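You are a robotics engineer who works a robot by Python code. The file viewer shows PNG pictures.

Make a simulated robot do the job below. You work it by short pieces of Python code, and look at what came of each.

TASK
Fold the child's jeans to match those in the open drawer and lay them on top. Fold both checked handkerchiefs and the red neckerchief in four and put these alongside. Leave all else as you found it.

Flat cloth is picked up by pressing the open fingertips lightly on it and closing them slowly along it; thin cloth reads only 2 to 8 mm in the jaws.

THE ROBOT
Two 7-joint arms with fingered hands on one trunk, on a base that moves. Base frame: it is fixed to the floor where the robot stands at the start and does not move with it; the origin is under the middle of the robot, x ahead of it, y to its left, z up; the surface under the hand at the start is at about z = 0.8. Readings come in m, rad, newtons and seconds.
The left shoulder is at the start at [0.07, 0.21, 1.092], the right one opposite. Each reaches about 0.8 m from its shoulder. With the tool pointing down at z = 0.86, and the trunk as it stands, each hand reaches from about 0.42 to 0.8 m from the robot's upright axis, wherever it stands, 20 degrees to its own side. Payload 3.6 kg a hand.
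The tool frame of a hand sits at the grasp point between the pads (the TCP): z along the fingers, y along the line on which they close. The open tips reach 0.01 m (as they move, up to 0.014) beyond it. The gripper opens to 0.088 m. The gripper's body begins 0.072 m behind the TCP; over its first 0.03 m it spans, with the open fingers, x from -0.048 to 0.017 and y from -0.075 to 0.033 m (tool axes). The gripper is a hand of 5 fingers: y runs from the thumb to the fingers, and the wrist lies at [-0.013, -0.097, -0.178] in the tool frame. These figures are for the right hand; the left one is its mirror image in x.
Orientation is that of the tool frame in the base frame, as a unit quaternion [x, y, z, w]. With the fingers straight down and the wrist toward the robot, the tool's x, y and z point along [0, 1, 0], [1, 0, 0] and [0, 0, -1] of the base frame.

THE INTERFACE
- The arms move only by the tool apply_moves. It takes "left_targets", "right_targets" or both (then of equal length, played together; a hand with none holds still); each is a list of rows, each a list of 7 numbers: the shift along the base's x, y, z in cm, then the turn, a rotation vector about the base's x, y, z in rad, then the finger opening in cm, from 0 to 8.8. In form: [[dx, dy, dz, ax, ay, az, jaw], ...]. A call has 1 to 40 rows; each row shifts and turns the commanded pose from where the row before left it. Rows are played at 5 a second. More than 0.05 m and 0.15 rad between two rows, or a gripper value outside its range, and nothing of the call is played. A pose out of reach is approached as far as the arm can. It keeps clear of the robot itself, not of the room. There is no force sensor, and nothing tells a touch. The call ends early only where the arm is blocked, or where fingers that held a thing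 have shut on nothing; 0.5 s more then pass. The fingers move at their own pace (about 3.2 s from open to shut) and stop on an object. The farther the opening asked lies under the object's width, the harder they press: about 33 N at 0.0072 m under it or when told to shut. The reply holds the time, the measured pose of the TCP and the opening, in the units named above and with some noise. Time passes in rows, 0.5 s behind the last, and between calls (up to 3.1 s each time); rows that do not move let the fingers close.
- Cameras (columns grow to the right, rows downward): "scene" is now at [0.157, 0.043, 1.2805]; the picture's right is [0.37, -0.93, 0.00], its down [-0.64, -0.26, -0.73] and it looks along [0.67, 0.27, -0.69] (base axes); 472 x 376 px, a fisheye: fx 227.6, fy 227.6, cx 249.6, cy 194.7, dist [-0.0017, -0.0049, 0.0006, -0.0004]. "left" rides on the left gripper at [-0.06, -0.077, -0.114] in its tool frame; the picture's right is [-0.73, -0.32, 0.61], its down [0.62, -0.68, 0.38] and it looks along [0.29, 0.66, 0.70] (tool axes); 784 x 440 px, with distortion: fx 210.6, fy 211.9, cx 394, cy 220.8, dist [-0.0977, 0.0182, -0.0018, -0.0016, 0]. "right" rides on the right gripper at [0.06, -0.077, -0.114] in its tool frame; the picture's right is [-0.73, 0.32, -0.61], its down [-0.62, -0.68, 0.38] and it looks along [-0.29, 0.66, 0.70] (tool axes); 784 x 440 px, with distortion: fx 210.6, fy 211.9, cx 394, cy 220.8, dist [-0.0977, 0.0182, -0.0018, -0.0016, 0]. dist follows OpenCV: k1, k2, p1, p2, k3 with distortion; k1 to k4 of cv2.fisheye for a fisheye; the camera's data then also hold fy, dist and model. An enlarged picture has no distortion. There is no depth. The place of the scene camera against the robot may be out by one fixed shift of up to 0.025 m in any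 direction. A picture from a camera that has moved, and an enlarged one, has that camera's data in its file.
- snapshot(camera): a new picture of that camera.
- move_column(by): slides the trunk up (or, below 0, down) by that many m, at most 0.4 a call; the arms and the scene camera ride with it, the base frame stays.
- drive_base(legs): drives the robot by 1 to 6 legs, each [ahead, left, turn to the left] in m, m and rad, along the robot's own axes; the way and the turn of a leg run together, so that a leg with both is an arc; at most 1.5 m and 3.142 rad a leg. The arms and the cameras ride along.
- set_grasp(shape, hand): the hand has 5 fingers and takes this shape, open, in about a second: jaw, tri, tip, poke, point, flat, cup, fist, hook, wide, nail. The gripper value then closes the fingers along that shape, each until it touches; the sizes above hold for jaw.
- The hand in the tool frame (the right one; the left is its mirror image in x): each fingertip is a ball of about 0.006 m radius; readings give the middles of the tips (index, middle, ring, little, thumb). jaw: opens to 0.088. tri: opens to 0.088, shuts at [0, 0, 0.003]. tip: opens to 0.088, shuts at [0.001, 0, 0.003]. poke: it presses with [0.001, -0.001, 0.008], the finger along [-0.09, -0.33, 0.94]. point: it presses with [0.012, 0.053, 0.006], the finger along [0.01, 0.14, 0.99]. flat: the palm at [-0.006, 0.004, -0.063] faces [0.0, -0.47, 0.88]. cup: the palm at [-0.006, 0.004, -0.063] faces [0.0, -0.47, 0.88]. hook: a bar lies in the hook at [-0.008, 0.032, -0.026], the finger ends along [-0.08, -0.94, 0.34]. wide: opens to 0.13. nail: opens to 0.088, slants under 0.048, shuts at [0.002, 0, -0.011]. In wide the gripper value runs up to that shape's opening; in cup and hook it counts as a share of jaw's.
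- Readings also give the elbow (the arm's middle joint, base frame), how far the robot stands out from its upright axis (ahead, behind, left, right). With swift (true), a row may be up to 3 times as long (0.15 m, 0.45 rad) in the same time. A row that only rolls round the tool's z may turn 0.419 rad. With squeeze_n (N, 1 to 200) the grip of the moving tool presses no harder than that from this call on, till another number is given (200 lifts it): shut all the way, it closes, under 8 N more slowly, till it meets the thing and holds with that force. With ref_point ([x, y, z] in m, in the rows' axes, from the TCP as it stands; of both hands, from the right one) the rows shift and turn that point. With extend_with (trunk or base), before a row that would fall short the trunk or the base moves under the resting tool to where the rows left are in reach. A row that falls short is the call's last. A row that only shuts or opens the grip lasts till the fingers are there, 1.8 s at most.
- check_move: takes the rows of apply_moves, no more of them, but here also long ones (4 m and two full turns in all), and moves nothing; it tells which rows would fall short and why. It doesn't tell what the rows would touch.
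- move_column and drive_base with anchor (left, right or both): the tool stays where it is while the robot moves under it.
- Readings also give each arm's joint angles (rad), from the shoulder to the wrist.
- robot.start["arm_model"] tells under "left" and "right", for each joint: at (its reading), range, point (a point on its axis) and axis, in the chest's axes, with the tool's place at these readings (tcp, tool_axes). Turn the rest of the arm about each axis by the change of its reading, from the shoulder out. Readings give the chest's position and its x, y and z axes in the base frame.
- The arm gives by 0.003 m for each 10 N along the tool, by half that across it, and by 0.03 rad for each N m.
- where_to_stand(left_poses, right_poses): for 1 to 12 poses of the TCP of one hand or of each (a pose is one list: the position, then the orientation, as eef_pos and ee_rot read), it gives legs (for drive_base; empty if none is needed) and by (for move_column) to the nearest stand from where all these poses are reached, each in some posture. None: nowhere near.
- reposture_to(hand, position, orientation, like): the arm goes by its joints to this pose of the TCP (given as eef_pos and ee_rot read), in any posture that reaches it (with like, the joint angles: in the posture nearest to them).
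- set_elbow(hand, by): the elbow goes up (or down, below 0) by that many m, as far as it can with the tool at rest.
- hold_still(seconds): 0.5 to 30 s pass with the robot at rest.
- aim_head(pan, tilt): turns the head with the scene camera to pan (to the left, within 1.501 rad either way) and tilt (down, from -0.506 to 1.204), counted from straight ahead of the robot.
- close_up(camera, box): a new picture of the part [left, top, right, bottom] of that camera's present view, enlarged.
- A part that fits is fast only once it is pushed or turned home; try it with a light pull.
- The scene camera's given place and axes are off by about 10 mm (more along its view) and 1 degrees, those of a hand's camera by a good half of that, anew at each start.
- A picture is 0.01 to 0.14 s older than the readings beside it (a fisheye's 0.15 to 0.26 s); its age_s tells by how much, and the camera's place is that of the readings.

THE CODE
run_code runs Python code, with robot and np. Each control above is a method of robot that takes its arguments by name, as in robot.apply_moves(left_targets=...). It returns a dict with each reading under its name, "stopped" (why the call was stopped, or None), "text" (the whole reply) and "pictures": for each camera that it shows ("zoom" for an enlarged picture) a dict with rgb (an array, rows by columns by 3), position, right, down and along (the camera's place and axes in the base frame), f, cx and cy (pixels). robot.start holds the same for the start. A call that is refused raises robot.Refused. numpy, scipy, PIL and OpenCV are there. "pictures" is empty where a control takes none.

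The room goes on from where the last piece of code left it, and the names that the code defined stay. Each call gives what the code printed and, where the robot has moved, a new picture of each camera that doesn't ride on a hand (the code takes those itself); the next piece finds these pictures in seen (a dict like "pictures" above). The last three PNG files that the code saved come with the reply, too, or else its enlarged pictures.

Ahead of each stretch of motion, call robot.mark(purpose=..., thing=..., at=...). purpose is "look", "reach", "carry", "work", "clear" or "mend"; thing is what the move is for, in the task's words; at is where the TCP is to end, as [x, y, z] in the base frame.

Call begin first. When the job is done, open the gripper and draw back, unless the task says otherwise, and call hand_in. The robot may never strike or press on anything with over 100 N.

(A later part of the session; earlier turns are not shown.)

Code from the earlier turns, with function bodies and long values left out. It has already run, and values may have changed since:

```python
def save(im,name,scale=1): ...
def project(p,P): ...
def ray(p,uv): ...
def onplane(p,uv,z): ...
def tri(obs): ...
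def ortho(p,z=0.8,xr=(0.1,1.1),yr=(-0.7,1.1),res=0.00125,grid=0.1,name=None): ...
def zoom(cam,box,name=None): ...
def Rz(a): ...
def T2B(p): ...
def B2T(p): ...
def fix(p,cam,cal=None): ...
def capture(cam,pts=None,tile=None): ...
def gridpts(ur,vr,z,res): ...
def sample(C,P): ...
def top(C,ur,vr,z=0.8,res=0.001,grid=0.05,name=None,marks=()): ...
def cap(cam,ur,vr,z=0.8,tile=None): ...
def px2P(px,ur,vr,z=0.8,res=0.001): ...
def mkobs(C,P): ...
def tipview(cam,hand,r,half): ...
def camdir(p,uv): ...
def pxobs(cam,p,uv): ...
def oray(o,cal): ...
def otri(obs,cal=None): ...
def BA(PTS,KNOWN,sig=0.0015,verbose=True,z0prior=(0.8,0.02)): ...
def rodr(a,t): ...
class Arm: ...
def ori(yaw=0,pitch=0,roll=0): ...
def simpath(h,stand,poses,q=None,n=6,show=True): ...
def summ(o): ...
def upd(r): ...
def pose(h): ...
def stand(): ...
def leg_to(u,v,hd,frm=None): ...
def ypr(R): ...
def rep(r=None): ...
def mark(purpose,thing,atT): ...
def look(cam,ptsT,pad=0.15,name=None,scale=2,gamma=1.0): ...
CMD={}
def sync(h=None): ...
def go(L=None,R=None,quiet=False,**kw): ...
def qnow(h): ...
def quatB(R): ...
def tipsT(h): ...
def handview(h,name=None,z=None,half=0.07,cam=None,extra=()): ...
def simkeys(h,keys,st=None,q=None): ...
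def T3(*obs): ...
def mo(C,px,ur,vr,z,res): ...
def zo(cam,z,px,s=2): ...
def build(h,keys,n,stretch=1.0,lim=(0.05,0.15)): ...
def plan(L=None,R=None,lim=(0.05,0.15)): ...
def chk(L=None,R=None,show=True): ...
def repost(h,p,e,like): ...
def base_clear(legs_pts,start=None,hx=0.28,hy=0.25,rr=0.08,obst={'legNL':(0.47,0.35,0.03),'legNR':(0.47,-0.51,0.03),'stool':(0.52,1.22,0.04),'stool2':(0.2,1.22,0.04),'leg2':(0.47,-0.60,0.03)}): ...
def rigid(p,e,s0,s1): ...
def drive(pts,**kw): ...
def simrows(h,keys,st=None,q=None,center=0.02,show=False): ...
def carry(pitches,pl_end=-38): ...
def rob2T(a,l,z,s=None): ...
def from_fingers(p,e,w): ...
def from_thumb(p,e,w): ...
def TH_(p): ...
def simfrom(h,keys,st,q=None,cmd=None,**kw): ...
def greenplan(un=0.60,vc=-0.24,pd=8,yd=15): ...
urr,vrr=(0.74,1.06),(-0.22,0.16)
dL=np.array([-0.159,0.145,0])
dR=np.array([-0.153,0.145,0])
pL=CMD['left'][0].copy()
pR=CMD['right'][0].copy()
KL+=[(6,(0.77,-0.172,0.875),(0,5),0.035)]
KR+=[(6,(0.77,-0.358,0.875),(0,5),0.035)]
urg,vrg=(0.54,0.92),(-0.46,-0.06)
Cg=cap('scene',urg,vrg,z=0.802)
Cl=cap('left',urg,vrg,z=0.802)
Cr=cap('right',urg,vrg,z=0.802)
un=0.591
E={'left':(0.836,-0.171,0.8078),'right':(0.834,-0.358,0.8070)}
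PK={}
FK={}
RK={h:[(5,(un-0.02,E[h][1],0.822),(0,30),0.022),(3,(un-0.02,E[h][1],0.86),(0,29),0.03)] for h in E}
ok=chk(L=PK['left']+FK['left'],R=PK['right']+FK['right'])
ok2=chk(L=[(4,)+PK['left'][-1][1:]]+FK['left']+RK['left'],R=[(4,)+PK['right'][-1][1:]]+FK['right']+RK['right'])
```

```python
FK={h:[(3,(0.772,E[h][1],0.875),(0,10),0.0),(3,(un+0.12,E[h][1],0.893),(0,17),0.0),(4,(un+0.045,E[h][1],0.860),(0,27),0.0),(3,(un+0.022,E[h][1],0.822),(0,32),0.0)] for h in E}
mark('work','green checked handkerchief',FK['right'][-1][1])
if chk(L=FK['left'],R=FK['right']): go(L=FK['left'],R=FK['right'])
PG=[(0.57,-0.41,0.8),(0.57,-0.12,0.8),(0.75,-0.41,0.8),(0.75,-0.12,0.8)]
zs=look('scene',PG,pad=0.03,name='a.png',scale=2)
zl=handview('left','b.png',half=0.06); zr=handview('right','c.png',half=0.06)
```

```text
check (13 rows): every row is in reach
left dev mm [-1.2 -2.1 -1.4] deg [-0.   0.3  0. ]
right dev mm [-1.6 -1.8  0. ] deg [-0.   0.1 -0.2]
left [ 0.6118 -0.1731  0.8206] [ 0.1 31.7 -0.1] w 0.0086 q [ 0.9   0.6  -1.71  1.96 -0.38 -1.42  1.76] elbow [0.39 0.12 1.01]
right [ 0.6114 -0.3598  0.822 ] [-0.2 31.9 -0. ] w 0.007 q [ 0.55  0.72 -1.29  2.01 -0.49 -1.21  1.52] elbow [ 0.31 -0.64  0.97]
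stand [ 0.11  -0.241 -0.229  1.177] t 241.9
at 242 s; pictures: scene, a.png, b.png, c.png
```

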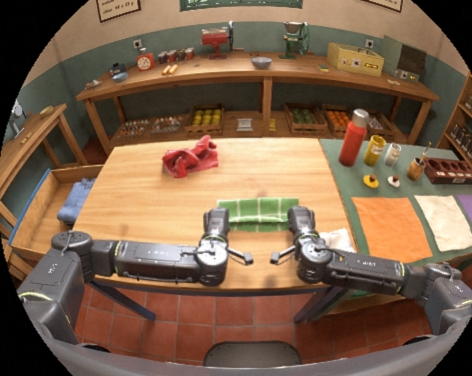

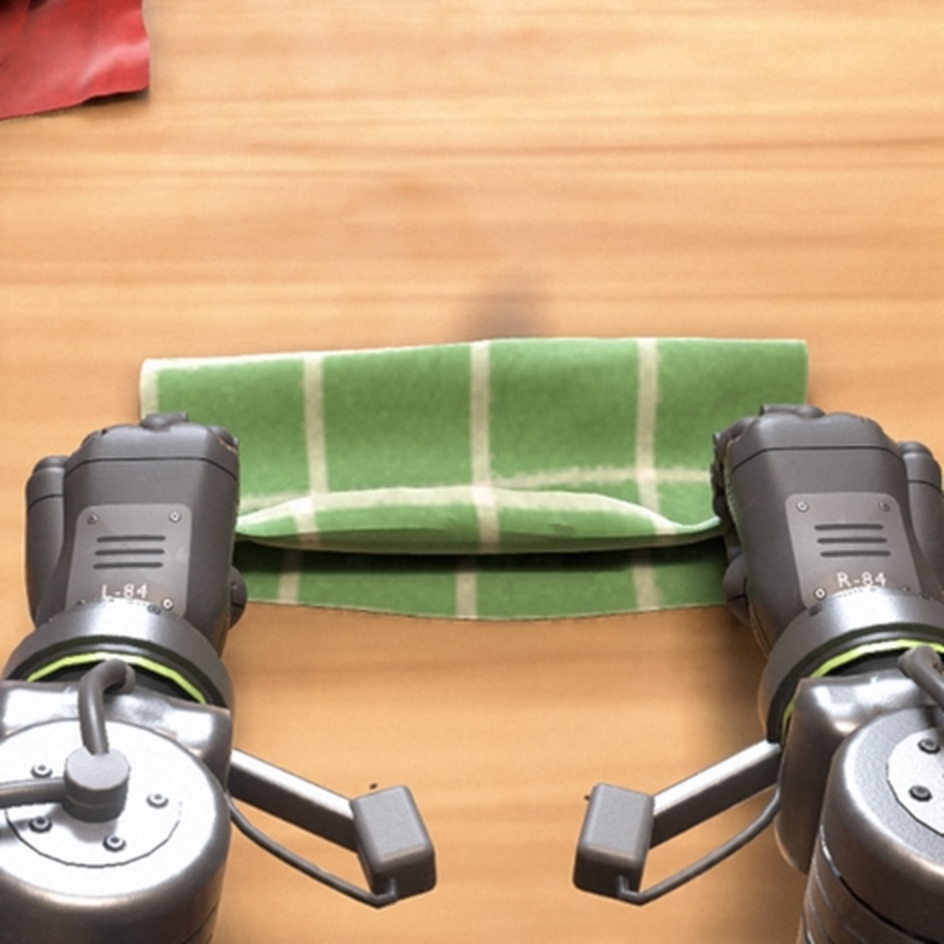

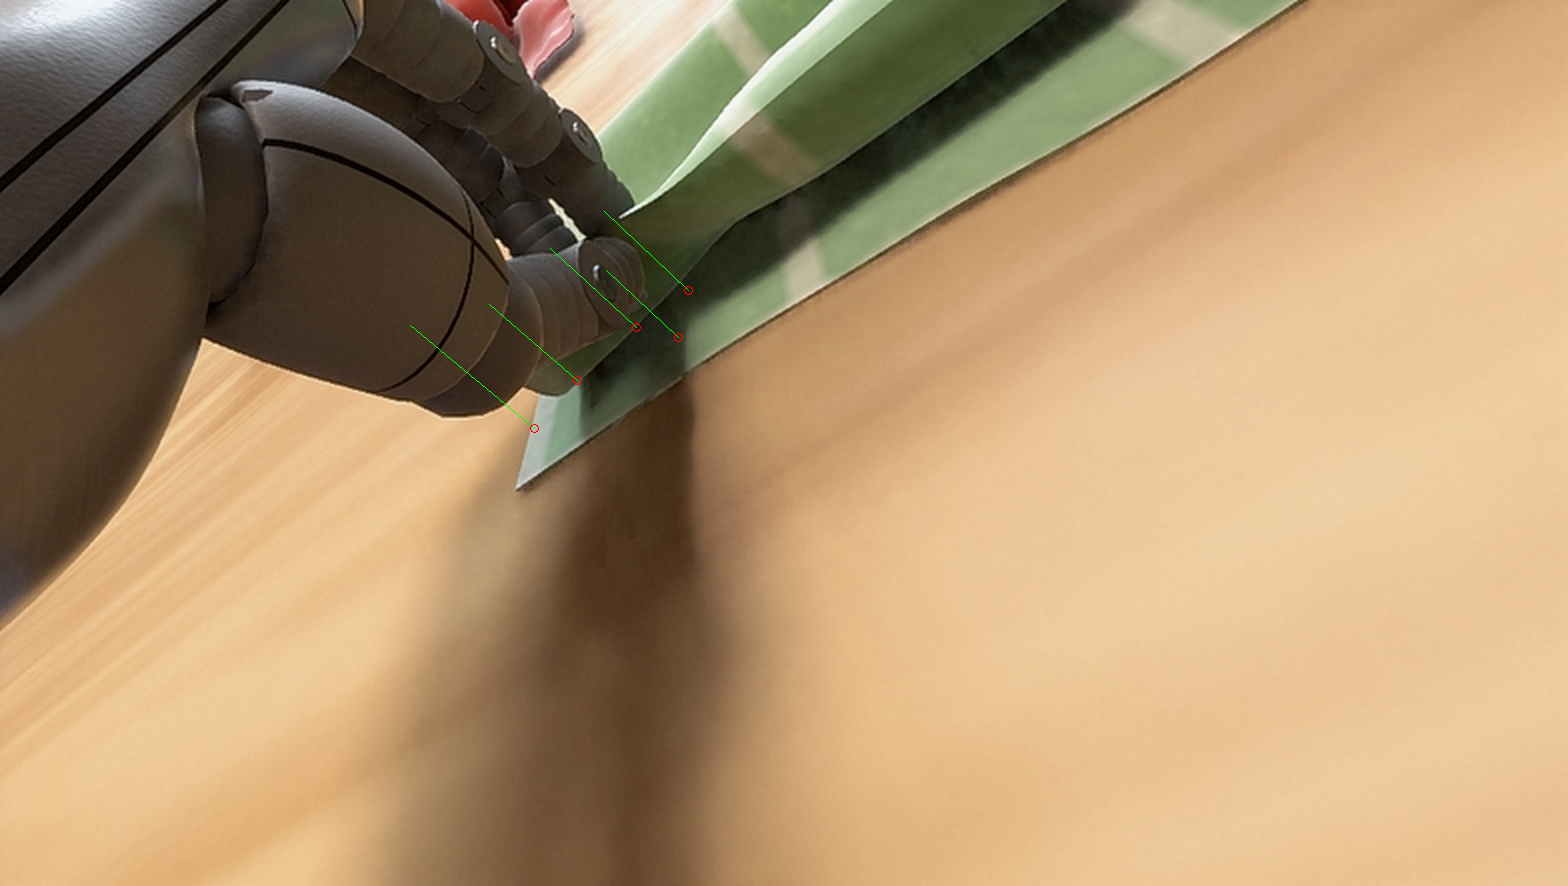

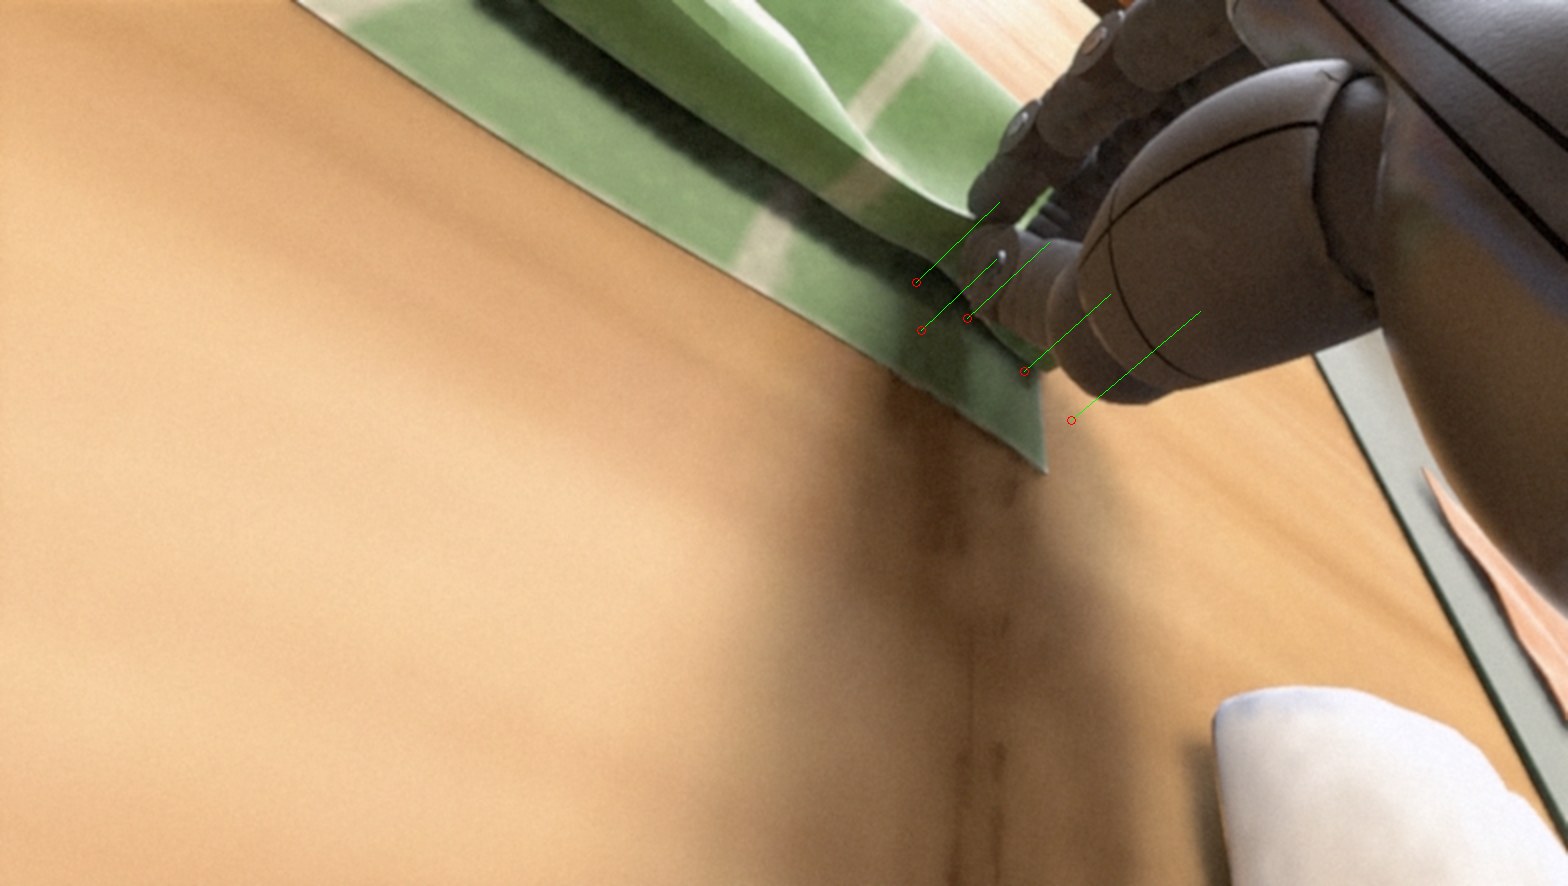

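```python
RK={}
for h,s in(('left',1),('right',-1)):
    v=E[h][1]; zt=0.8125+(0.001 if s>0 else 0)
    RK[h]=[(3,from_thumb((0.603,v,zt),(-s*3,30),0.024),(-s*3,30),0.024),(5,from_thumb((0.552,v,zt),(-s*12,22),0.024),(-s*12,22),0.024),(4,(0.575,v+s*0.012,0.875),(-s*25,20),0.03)]
    simrows(h,RK[h]); print([k[1].round(3) for k in RK[h]])
mark('clear','green checked handkerchief',RK['right'][-1][1])
if chk(L=RK['left'],R=RK['right']): 
    go(L=RK['left'],R=RK['right'])
    zs=look('scene',PG,pad=0.03,name='a.png',scale=2)
    zl=look('left',PG,pad=0.0,name='b.png',scale=2); zr=look('right',PG,pad=0.0,name='c.png',scale=2)
```

```text
left err 0.000 margin 0.04 j6 q6 -1.37..-0.95 q2max 0.91 elbow zmin 1.01 end [ 1.05  0.91 -1.62  2.22  0.05 -0.95  1.35] [0.36 0.19 1.07]
Traceback (most recent call last):
  File "code103", line 5, in <module>
    simrows(h,RK[h]); print([k[1].round(3) for k in RK[h]])
                             ^^^^^^^^^^
AttributeError: 'tuple' object has no attribute 'round'. Did you mean: 'count'?
at 242 s; pictures: none, as the robot has not moved
```

```python
RK={}
for h,s in(('left',1),('right',-1)):
    v=E[h][1]; zt=0.8125+(0.001 if s>0 else 0)
    RK[h]=[(3,from_thumb((0.603,v,zt),(-s*3,30),0.024),(-s*3,30),0.024),(5,from_thumb((0.552,v,zt),(-s*12,22),0.024),(-s*12,22),0.024),(4,(0.575,v+s*0.012,0.875),(-s*25,20),0.03)]
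    simrows(h,RK[h]); print([np.round(k[1],3) for k in RK[h]])
mark('clear','green checked handkerchief',RK['right'][-1][1])
if chk(L=RK['left'],R=RK['right']): 
    go(L=RK['left'],R=RK['right'])
    zs=look('scene',PG,pad=0.03,name='a.png',scale=2)
    zl=look('left',PG,pad=0.0,name='b.png',scale=2); zr=look('right',PG,pad=0.0,name='c.png',scale=2)
```

```text
left err 0.000 margin 0.04 j6 q6 -1.37..-0.95 q2max 0.91 elbow zmin 1.01 end [ 1.05  0.91 -1.62  2.22  0.05 -0.95  1.35] [0.36 0.19 1.07]
[array([ 0.618, -0.172,  0.824]), array([ 0.568, -0.174,  0.822]), array([ 0.575, -0.159,  0.875])]
right err 0.000 margin 0.24 j6 q6 -1.18..-0.84 q2max 1.03 elbow zmin 0.97 end [ 0.77  1.03 -1.3   2.23  0.14 -0.84  1.12] [ 0.31 -0.7   1.05]
[array([ 0.618, -0.357,  0.823]), array([ 0.568, -0.355,  0.821]), array([ 0.575, -0.37 ,  0.875])]
check (12 rows): every row is in reach
left dev mm [-1.  -1.5 -0.9] deg [-0.   0.1 -0.1]
right dev mm [-1.4 -1.7  0. ] deg [ 0.1 -0.1 -0.2]
left [ 0.574  -0.1605  0.8741] [-25.1  19.9  -0.1] w 0.0307 q [ 1.09  0.91 -1.68  2.24  0.04 -0.96  1.39] elbow [0.37 0.19 1.08]
right [ 0.5736 -0.3717  0.875 ] [24.8 20.1  0.1] w 0.0309 q [ 0.79  1.04 -1.34  2.25  0.11 -0.84  1.15] elbow [ 0.31 -0.71  1.06]
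stand [ 0.11  -0.241 -0.229  1.177] t 245.0
at 245 s; pictures: scene, a.png, b.png, c.png
```

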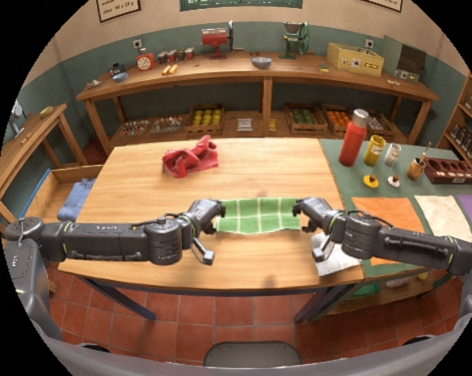

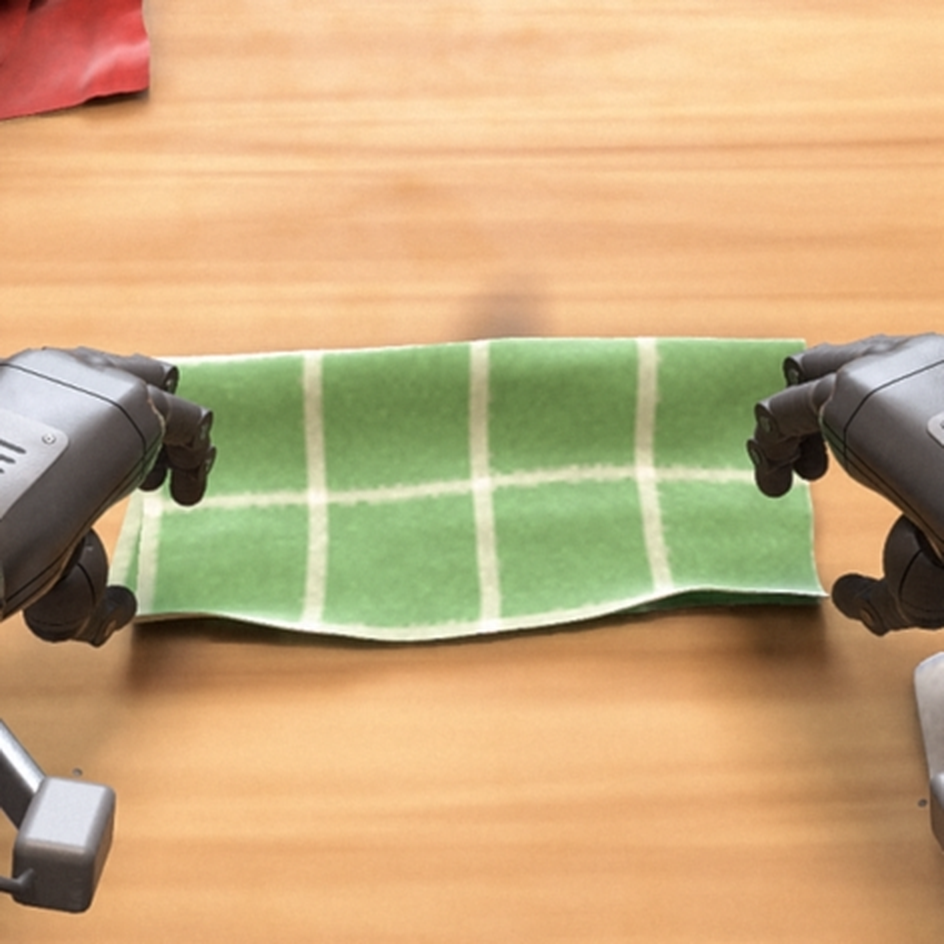

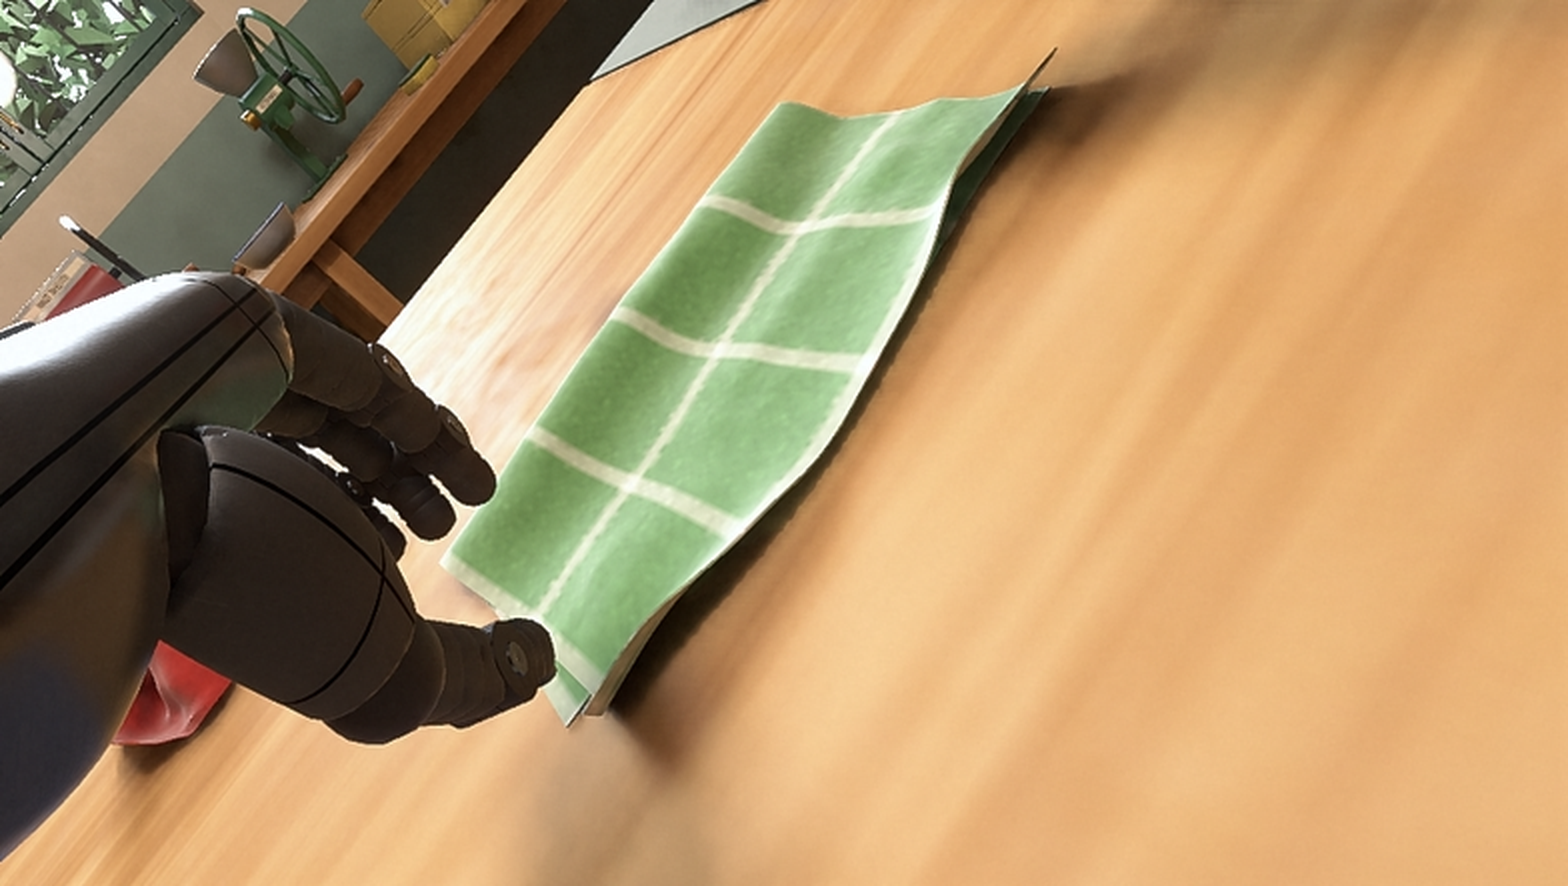

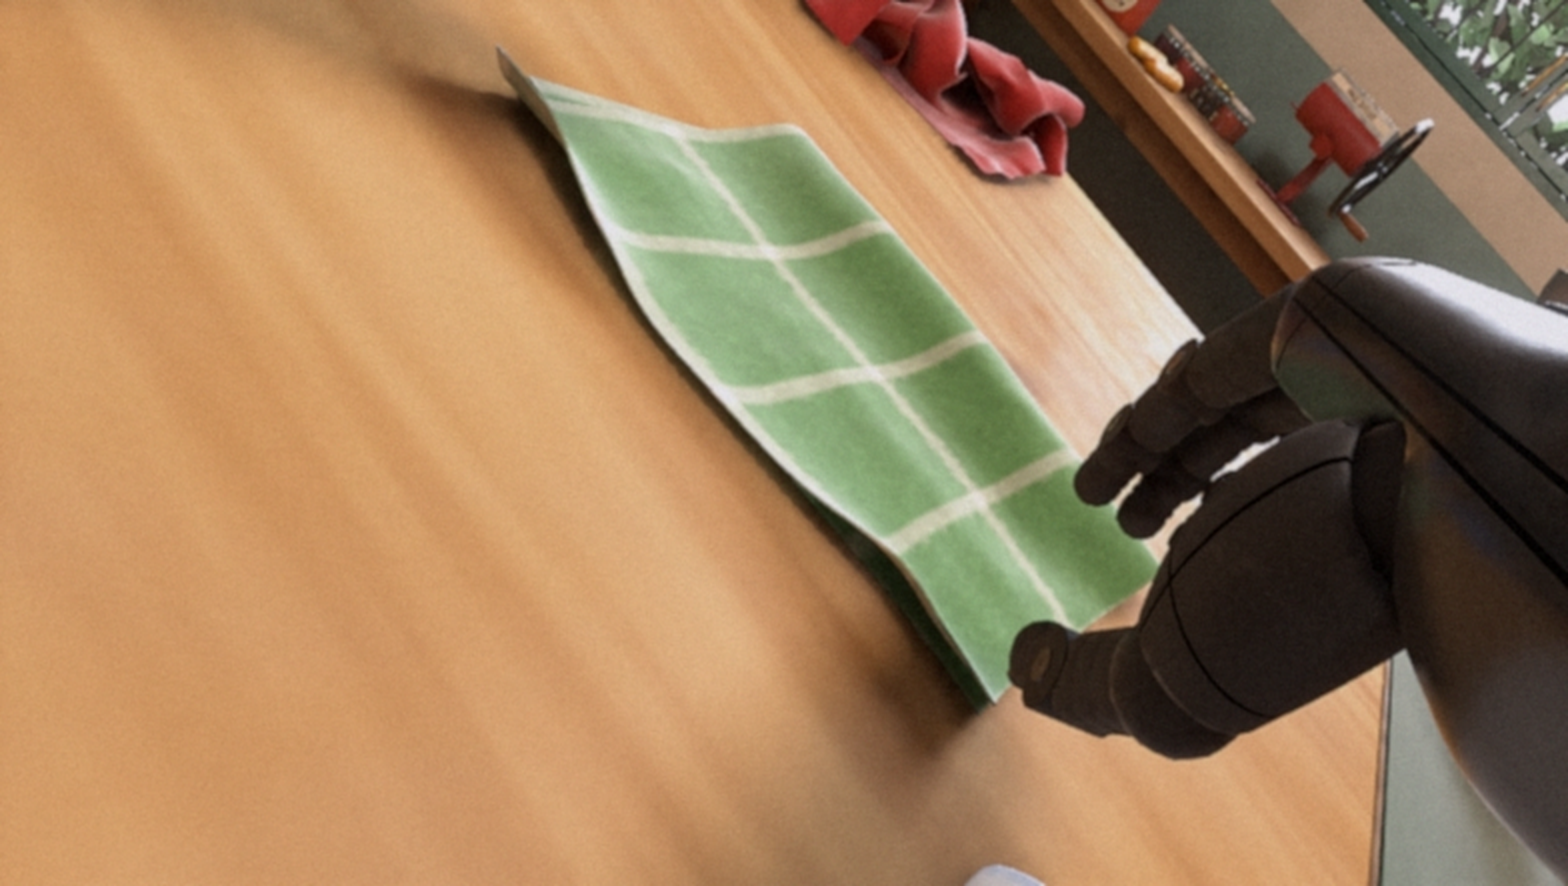

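```python
print('BL',T3(zo('scene',zs,(105,600)),zo('left',zl,(568,727))), B2T(onplane(fix(zl,'left'),np.array((568,727))/2-0.5,0.802)).round(3))
print('TL corner',T3(zo('left',zl,(585,715)),zo('right',zr,(499,47))))
print('FL',T3(zo('left',zl,(440,562)),zo('right',zr,(800,125))))
print('stripeL',T3(zo('left',zl,(530,622)),zo('right',zr,(672,124))),T3(zo('scene',zs,(144,505)),zo('right',zr,(672,124))))
print('FR',T3(zo('scene',zs,(805,340)),zo('left',zl,(779,102))))
print('TR',T3(zo('scene',zs,(828,597)),zo('left',zl,(1057,47))),'BR',B2T(onplane(fix(zl,'left'),np.array((1048,88))/2-0.5,0.802)).round(3))
urg,vrg=(0.56,0.76),(-0.42,-0.10)
Cg=cap('scene',urg,vrg,z=0.804); top(Cg,urg,vrg,z=0.804,res=0.0003,name='a.png',grid=0.02)
Cl=cap('left',urg,vrg,z=0.804); top(Cl,urg,vrg,z=0.804,res=0.0003,name='b.png',grid=0.02)
```

```text
BL (array([ 0.602, -0.136,  0.797]), array([0.3, 0.3])) [ 0.597 -0.136  0.802]
TL corner (array([ 0.584, -0.144,  0.813]), array([0.1, 0.1]))
FL (array([ 0.693, -0.144,  0.814]), array([0., 0.]))
stripeL (array([ 0.636, -0.151,  0.805]), array([0., 0.])) (array([ 0.639, -0.147,  0.802]), array([0.1, 0.1]))
FR (array([ 0.699, -0.396,  0.817]), array([0.7, 0.7]))
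TR (array([ 0.587, -0.386,  0.814]), array([0.5, 0.5])) BR [ 0.591 -0.384  0.802]
at 245 s; pictures: a.png, b.png
```

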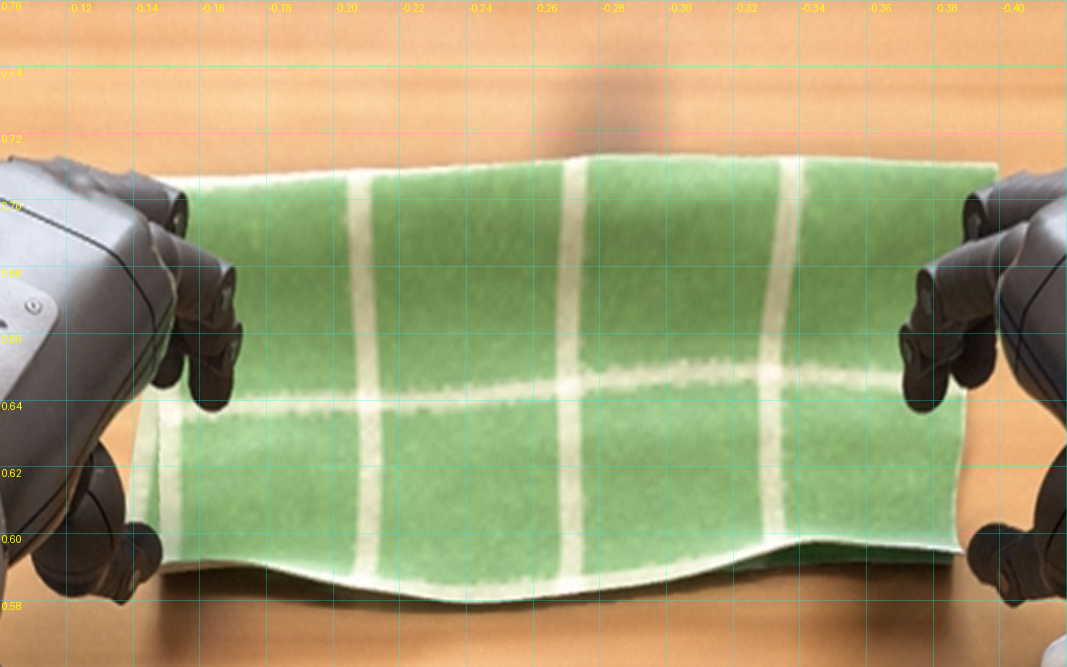

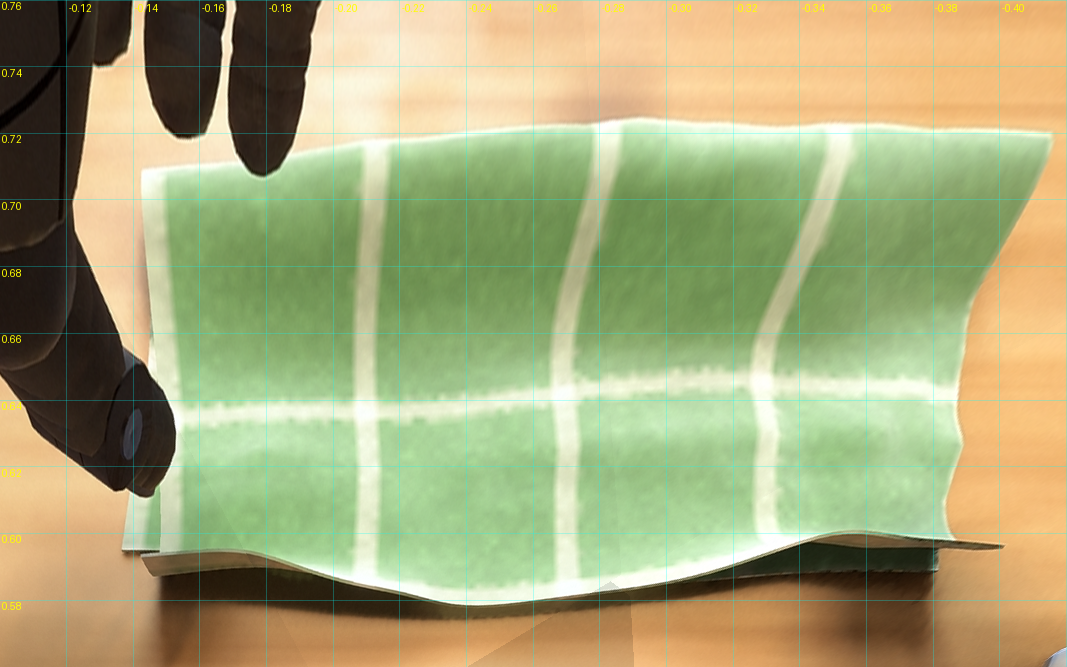

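```python
e=(90,1.4); w=0.032; uP=0.633; vt=-0.178+0.0017; z=0.8074
PR=[(5,(0.615,-0.27,0.885),(58,5),w),(6,(uP,vt+w/2+0.006,0.84),e,w),(3,(uP,vt+w/2+0.006,z),e,w)]
CR=[(5,(uP,vt+0.013,z),e,0.014)]
CR2=[(4,(uP,vt+0.008,z),e,0.003),(2,None,None,0.0),(3,(uP,vt+0.002,0.835),(90,4),0.0)]
FR=[(3,(uP,-0.21,0.875),(90,10),0.0),(3,(uP,-0.268,0.892),(90,17),0.0),(4,(uP,-0.338,0.862),(90,27),0.0),(3,(uP,-0.363,0.825),(90,32),0.0)]
RR=[(3,from_thumb((uP,-0.373,0.815),(90,30),0.024),(90,30),0.024),(5,from_thumb((uP,-0.425,0.815),(90,20),0.024),(90,20),0.024)]
KL=[(5,(0.61,-0.06,0.90),(-42,10),0.02),(6,(0.66,-0.01,0.90),(-62,10),0.0)]
simrows('right',PR+CR+CR2+FR+RR); simrows('left',KL)
ok=chk(L=KL,R=PR+CR+CR2) and chk(R=PR+FR+RR)
mark('reach','green checked handkerchief',PR[-1][1])
if ok:
    go(L=KL,R=PR+CR,squeeze_n=6)
    print(tipsT('right').round(4))
    PP=[(0.58,-0.21,0.8),(0.58,-0.12,0.8),(0.71,-0.21,0.8),(0.71,-0.12,0.83)]
    zs=look('scene',PP,pad=0.05,name='a.png',scale=2); zl=look('left',PP,pad=0.0,name='b.png',scale=2); zr=handview('right','c.png',half=0.06)
```

```text
right err 0.000 margin 0.27 j6 q6 -1.14..-0.68 q2max 1.00 elbow zmin 1.01 end [ 0.9   0.74 -1.14  1.18  2.18 -1.13 -1.56] [ 0.37 -0.64  1.03]
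left err 0.000 margin 0.30 j4 q6 -0.85..-0.32 q2max 1.11 elbow zmin 1.09 end [ 1.44  1.04 -1.78  1.53  2.23 -0.65 -1.02] [0.36 0.22 1.15]
check (28 rows): every row is in reach
check (35 rows): every row is in reach
left dev mm [-1.3 -1.5 -0.8] deg [ 0.  -0.2 -0. ]
right dev mm [-0.8 -0.1  2.4] deg [ 0.2 -0.  -0.3]
left [ 0.6587 -0.0115  0.8992] [-62.1  10.1   0.1] w 0.0 q [ 1.46  1.06 -1.8   1.57  2.22 -0.63 -1.  ] elbow [0.36 0.22 1.15]
right [ 0.6322 -0.1634  0.8098] [89.7  1.6 -0. ] w 0.013 q [ 1.18  0.19 -1.58  1.13  1.75 -0.82 -0.84] elbow [ 0.46 -0.48  1.06]
stand [ 0.11  -0.241 -0.229  1.177] t 250.6
[[ 0.6271 -0.1535  0.8076]
 [ 0.6409 -0.1517  0.8064]
 [ 0.6542 -0.1554  0.8101]
 [ 0.6677 -0.1547  0.8204]
 [ 0.6323 -0.171   0.8081]]
at 254 s; pictures: scene, a.png, b.png, c.png
```

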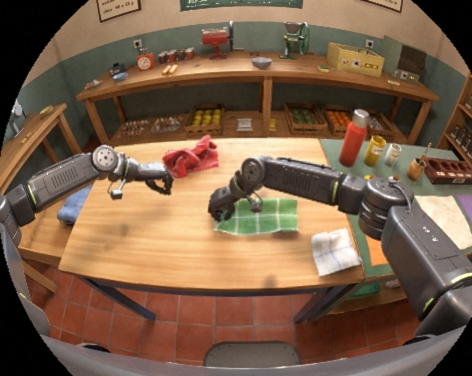

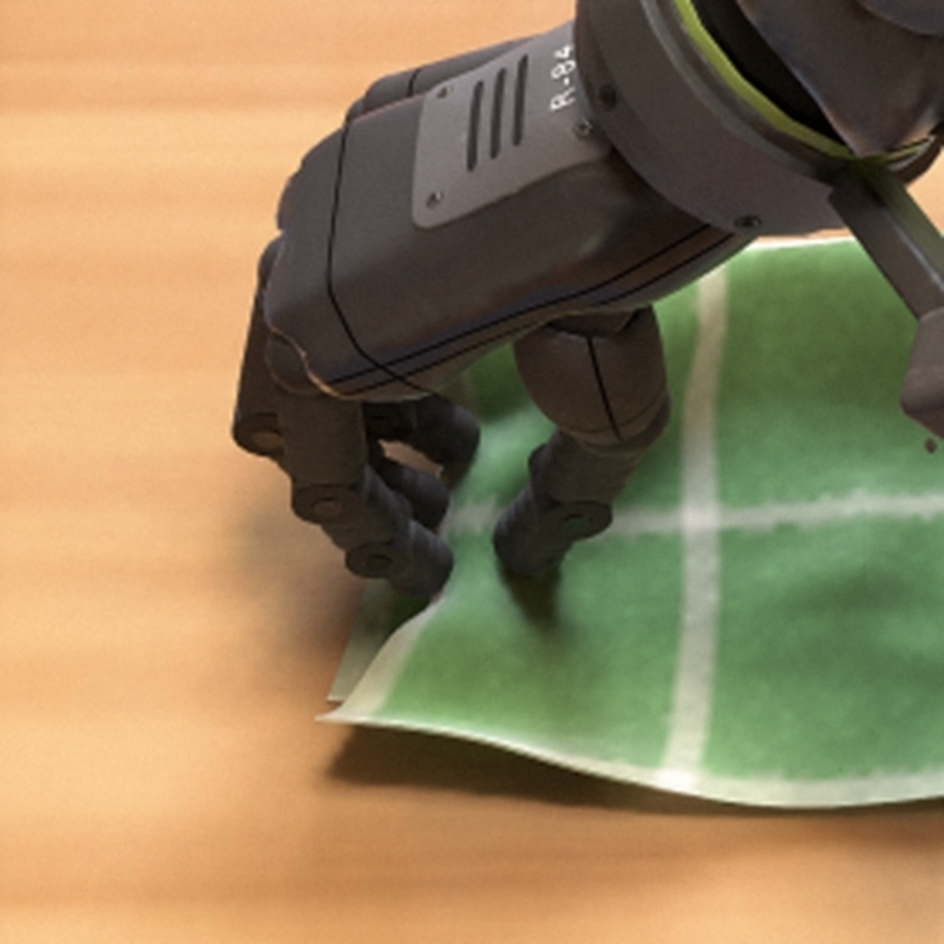

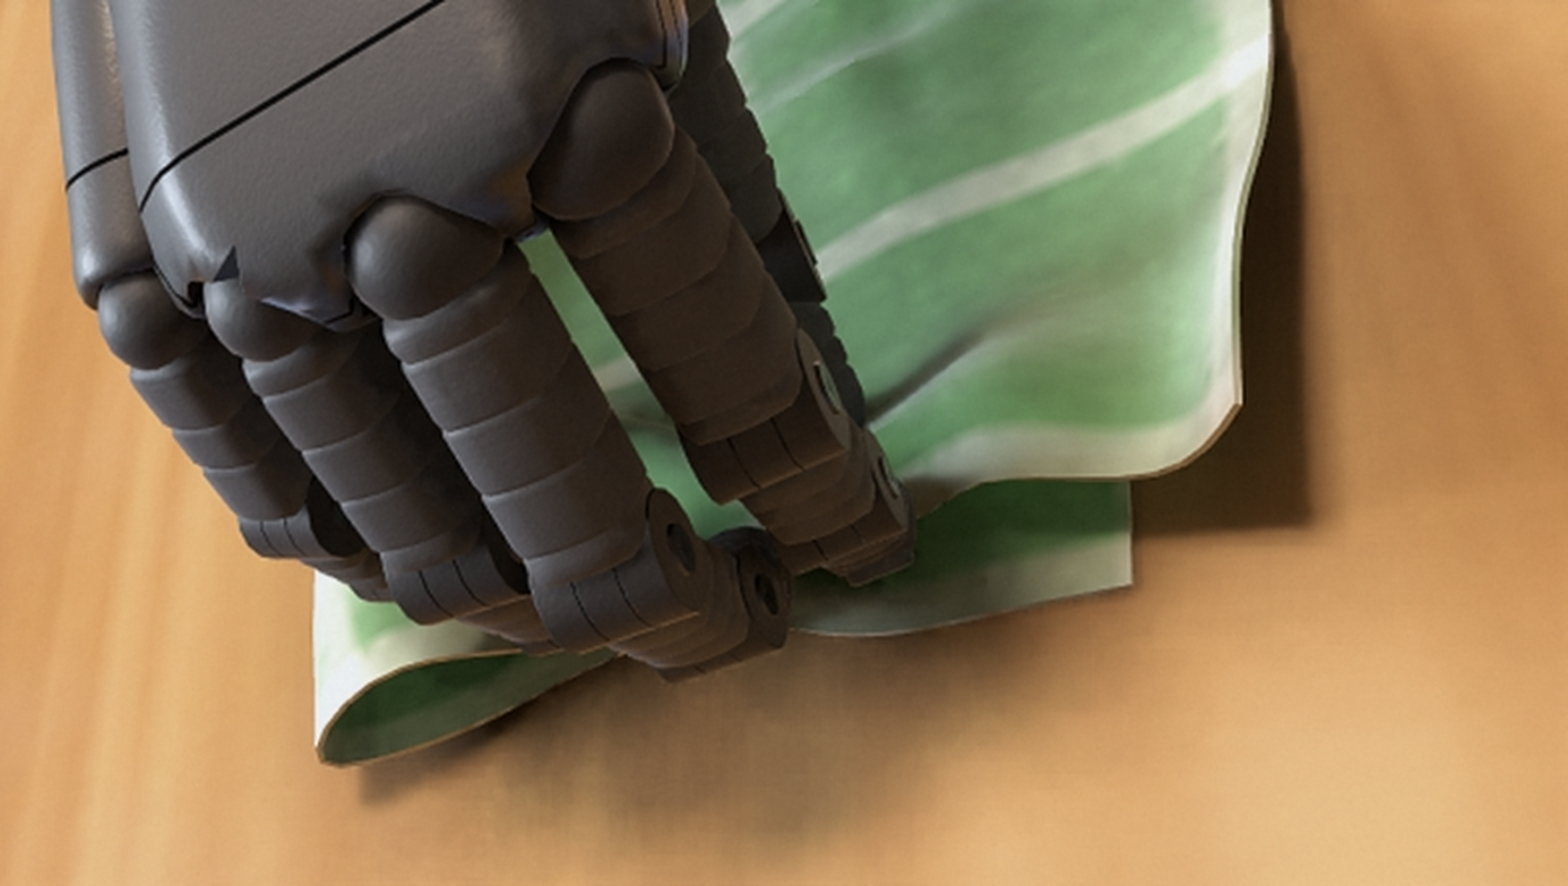

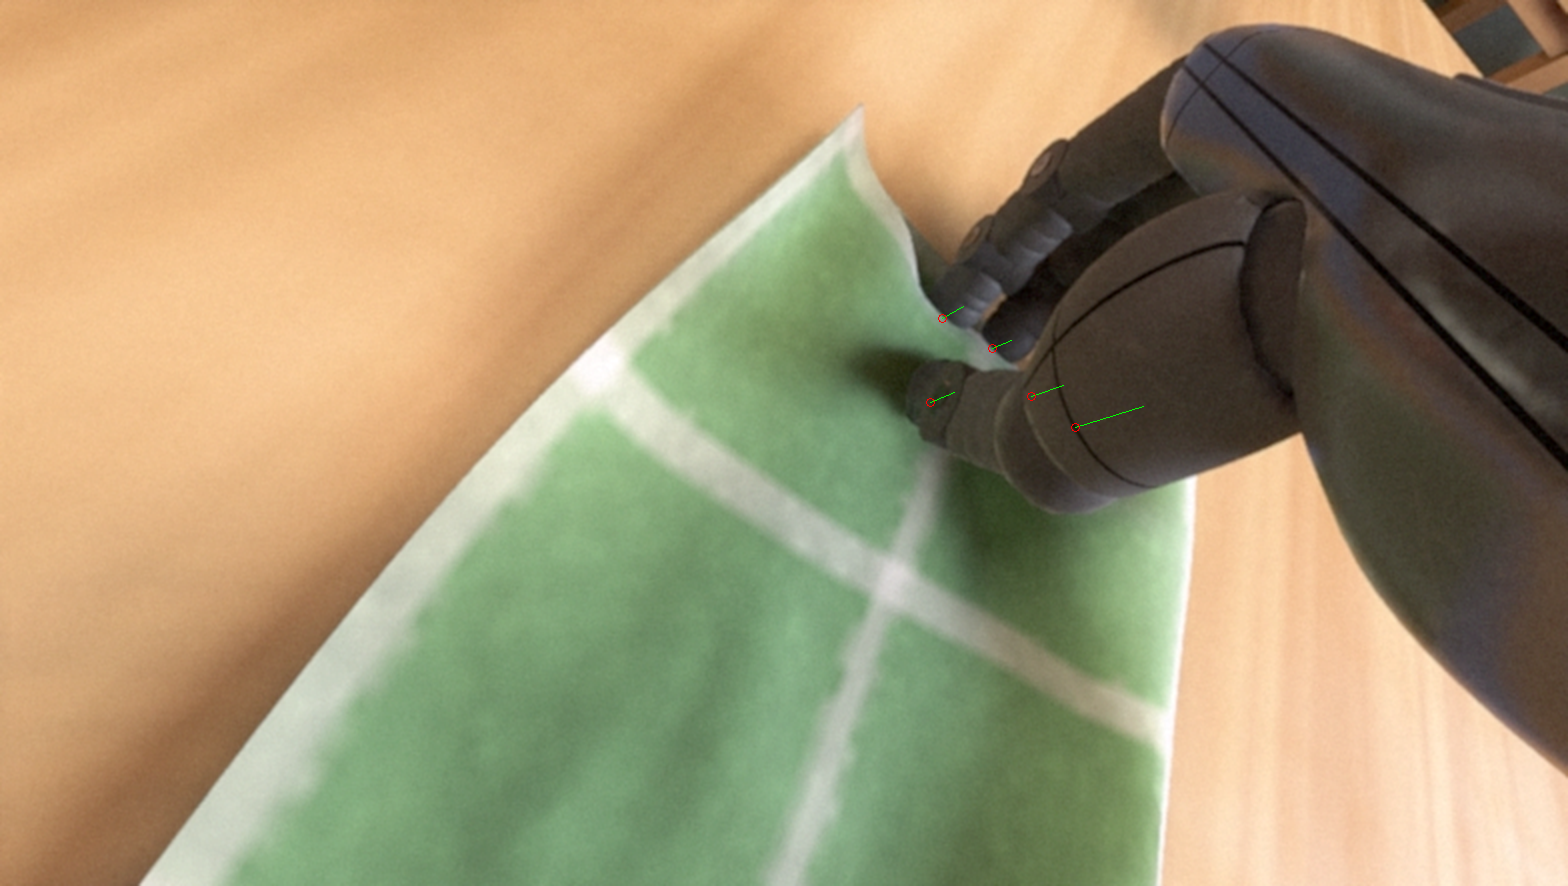

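```python
PQ=[(0.605,-0.165,0.8),(0.605,-0.135,0.8),(0.675,-0.165,0.8),(0.675,-0.135,0.815)]
zl2=look('left',PQ,pad=0.0,name='b.png',scale=2,gamma=0.6); zs2=look('scene',PQ,pad=0.1,name='a.png',scale=2,gamma=0.6)
q=fix(zl2,'left'); print((project(q,T2B(tipsT('right')))+0.5)*2)
print((project(q,T2B(np.array([(0.64,-0.143,0.802),(0.627,-0.141,0.802),(0.64,-0.155,0.802)])))+0.5)*2)
```

```text
[[920.93242827 351.1800996 ]
 [735.32320059 457.58000253]
 [533.81747464 460.44495774]
 [294.93487772 454.49964527]
 [827.30153253 200.71417211]]
[[783.00301891 581.54556904]
 [971.83845023 533.64623098]
 [773.79168328 455.8028455 ]]
at 258 s; pictures: b.png, a.png
```

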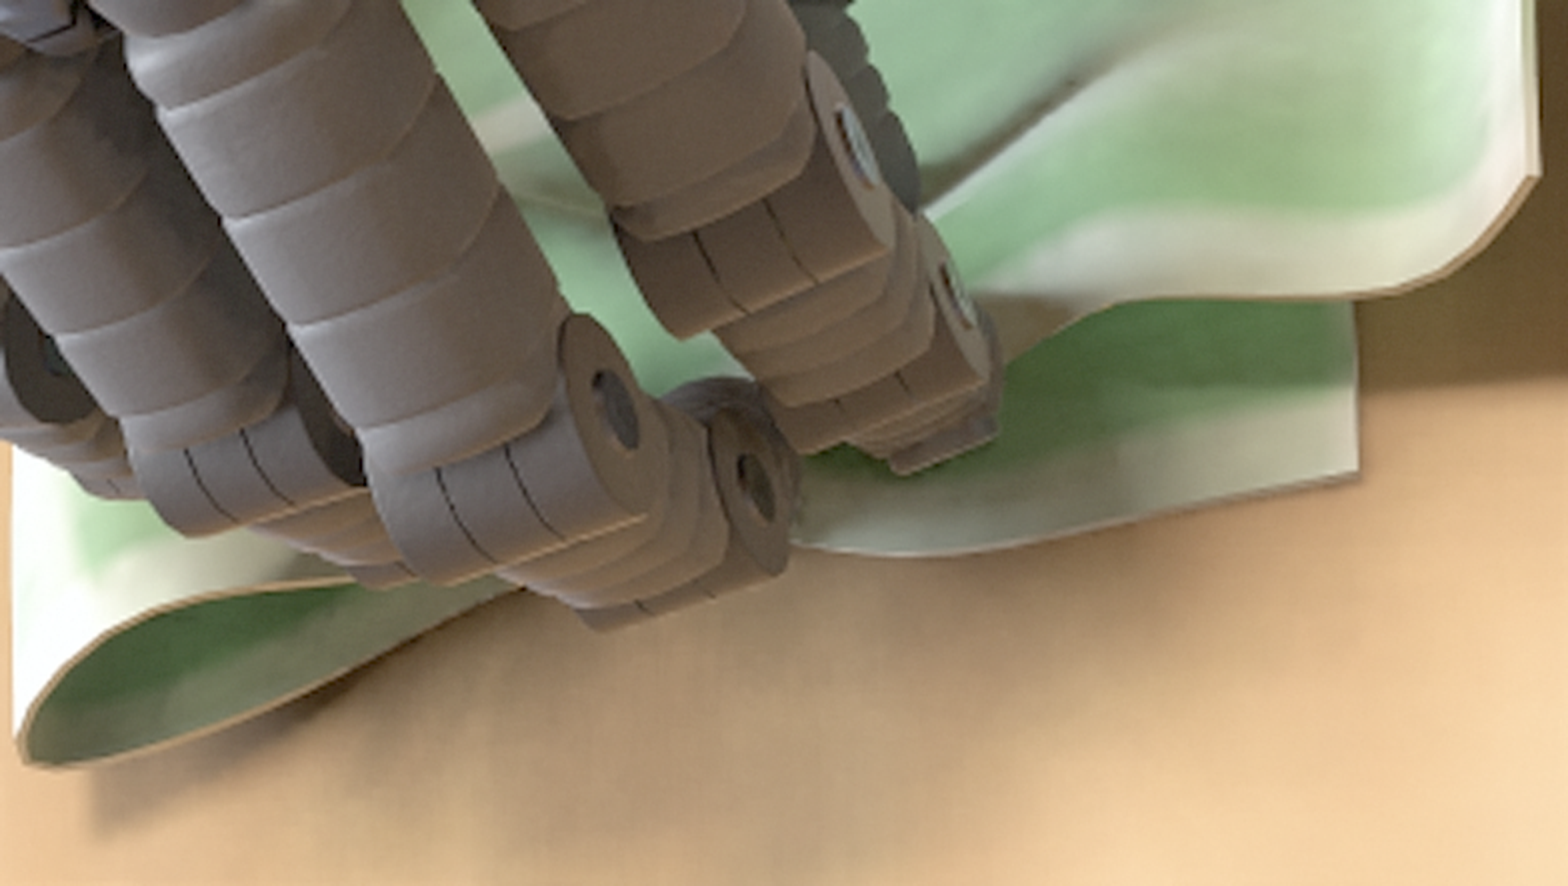

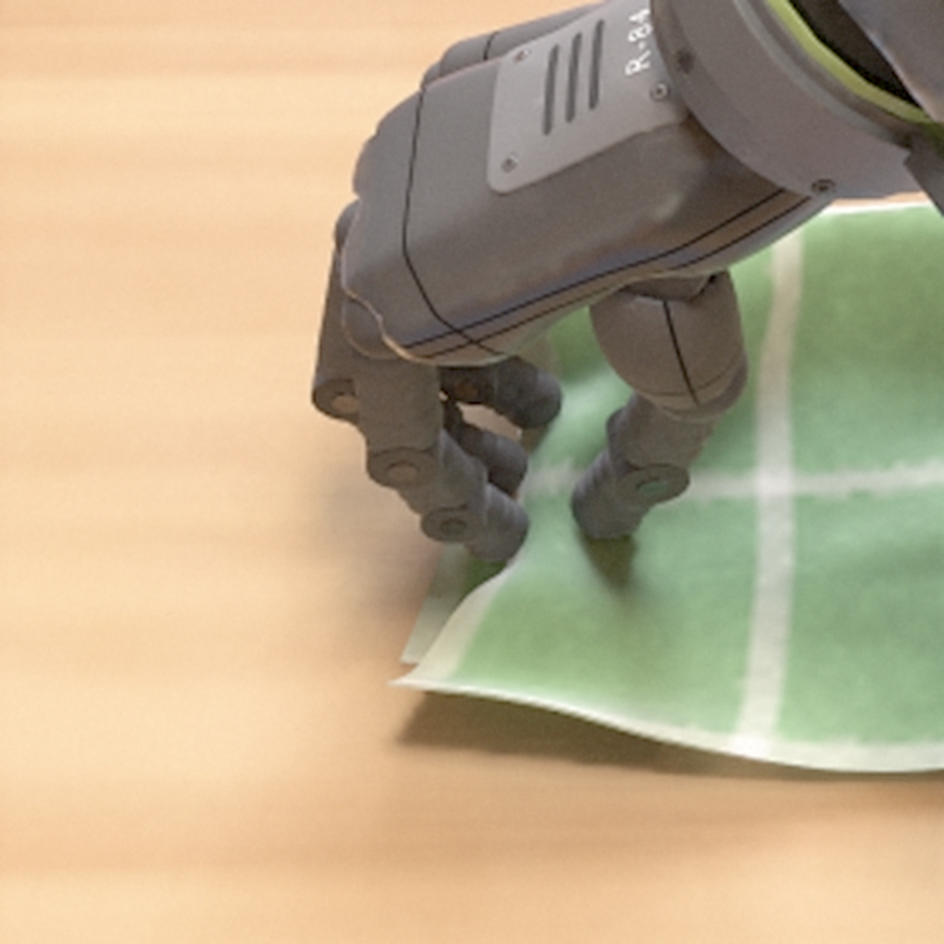

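```python
e=(90,-0.8)
CR2=[(1,(uP,vt+0.013,0.8068),e,0.014),(5,(uP,vt+0.007,0.8068),e,0.002),(2,None,None,0.0),(3,(uP,vt+0.0,0.835),(90,4),0.0)]
if chk(R=CR2): go(R=CR2,squeeze_n=8)
zs=look('scene',PP,pad=0.05,name='a.png',scale=2); zl=look('left',PP,pad=0.0,name='b.png',scale=2,gamma=0.7); zr=handview('right','c.png',half=0.06)
```

```text
check (11 rows): every row is in reach
right dev mm [-1.5 -1.2 -0.6] deg [-0.   0.  -0.1]
left [ 0.6595 -0.0115  0.899 ] [-62.    9.9   0.1] w 0.0 q [ 1.46  1.06 -1.8   1.57  2.22 -0.63 -1.  ] elbow [0.36 0.22 1.15]
right [ 0.6315 -0.1775  0.8344] [89.9  4.   0. ] w 0.0039 q [ 1.2   0.27 -1.54  1.24  1.76 -0.83 -0.82] elbow [ 0.46 -0.51  1.07]
stand [ 0.11  -0.241 -0.229  1.177] t 264.0
at 268 s; pictures: scene, a.png, b.png, c.png
```

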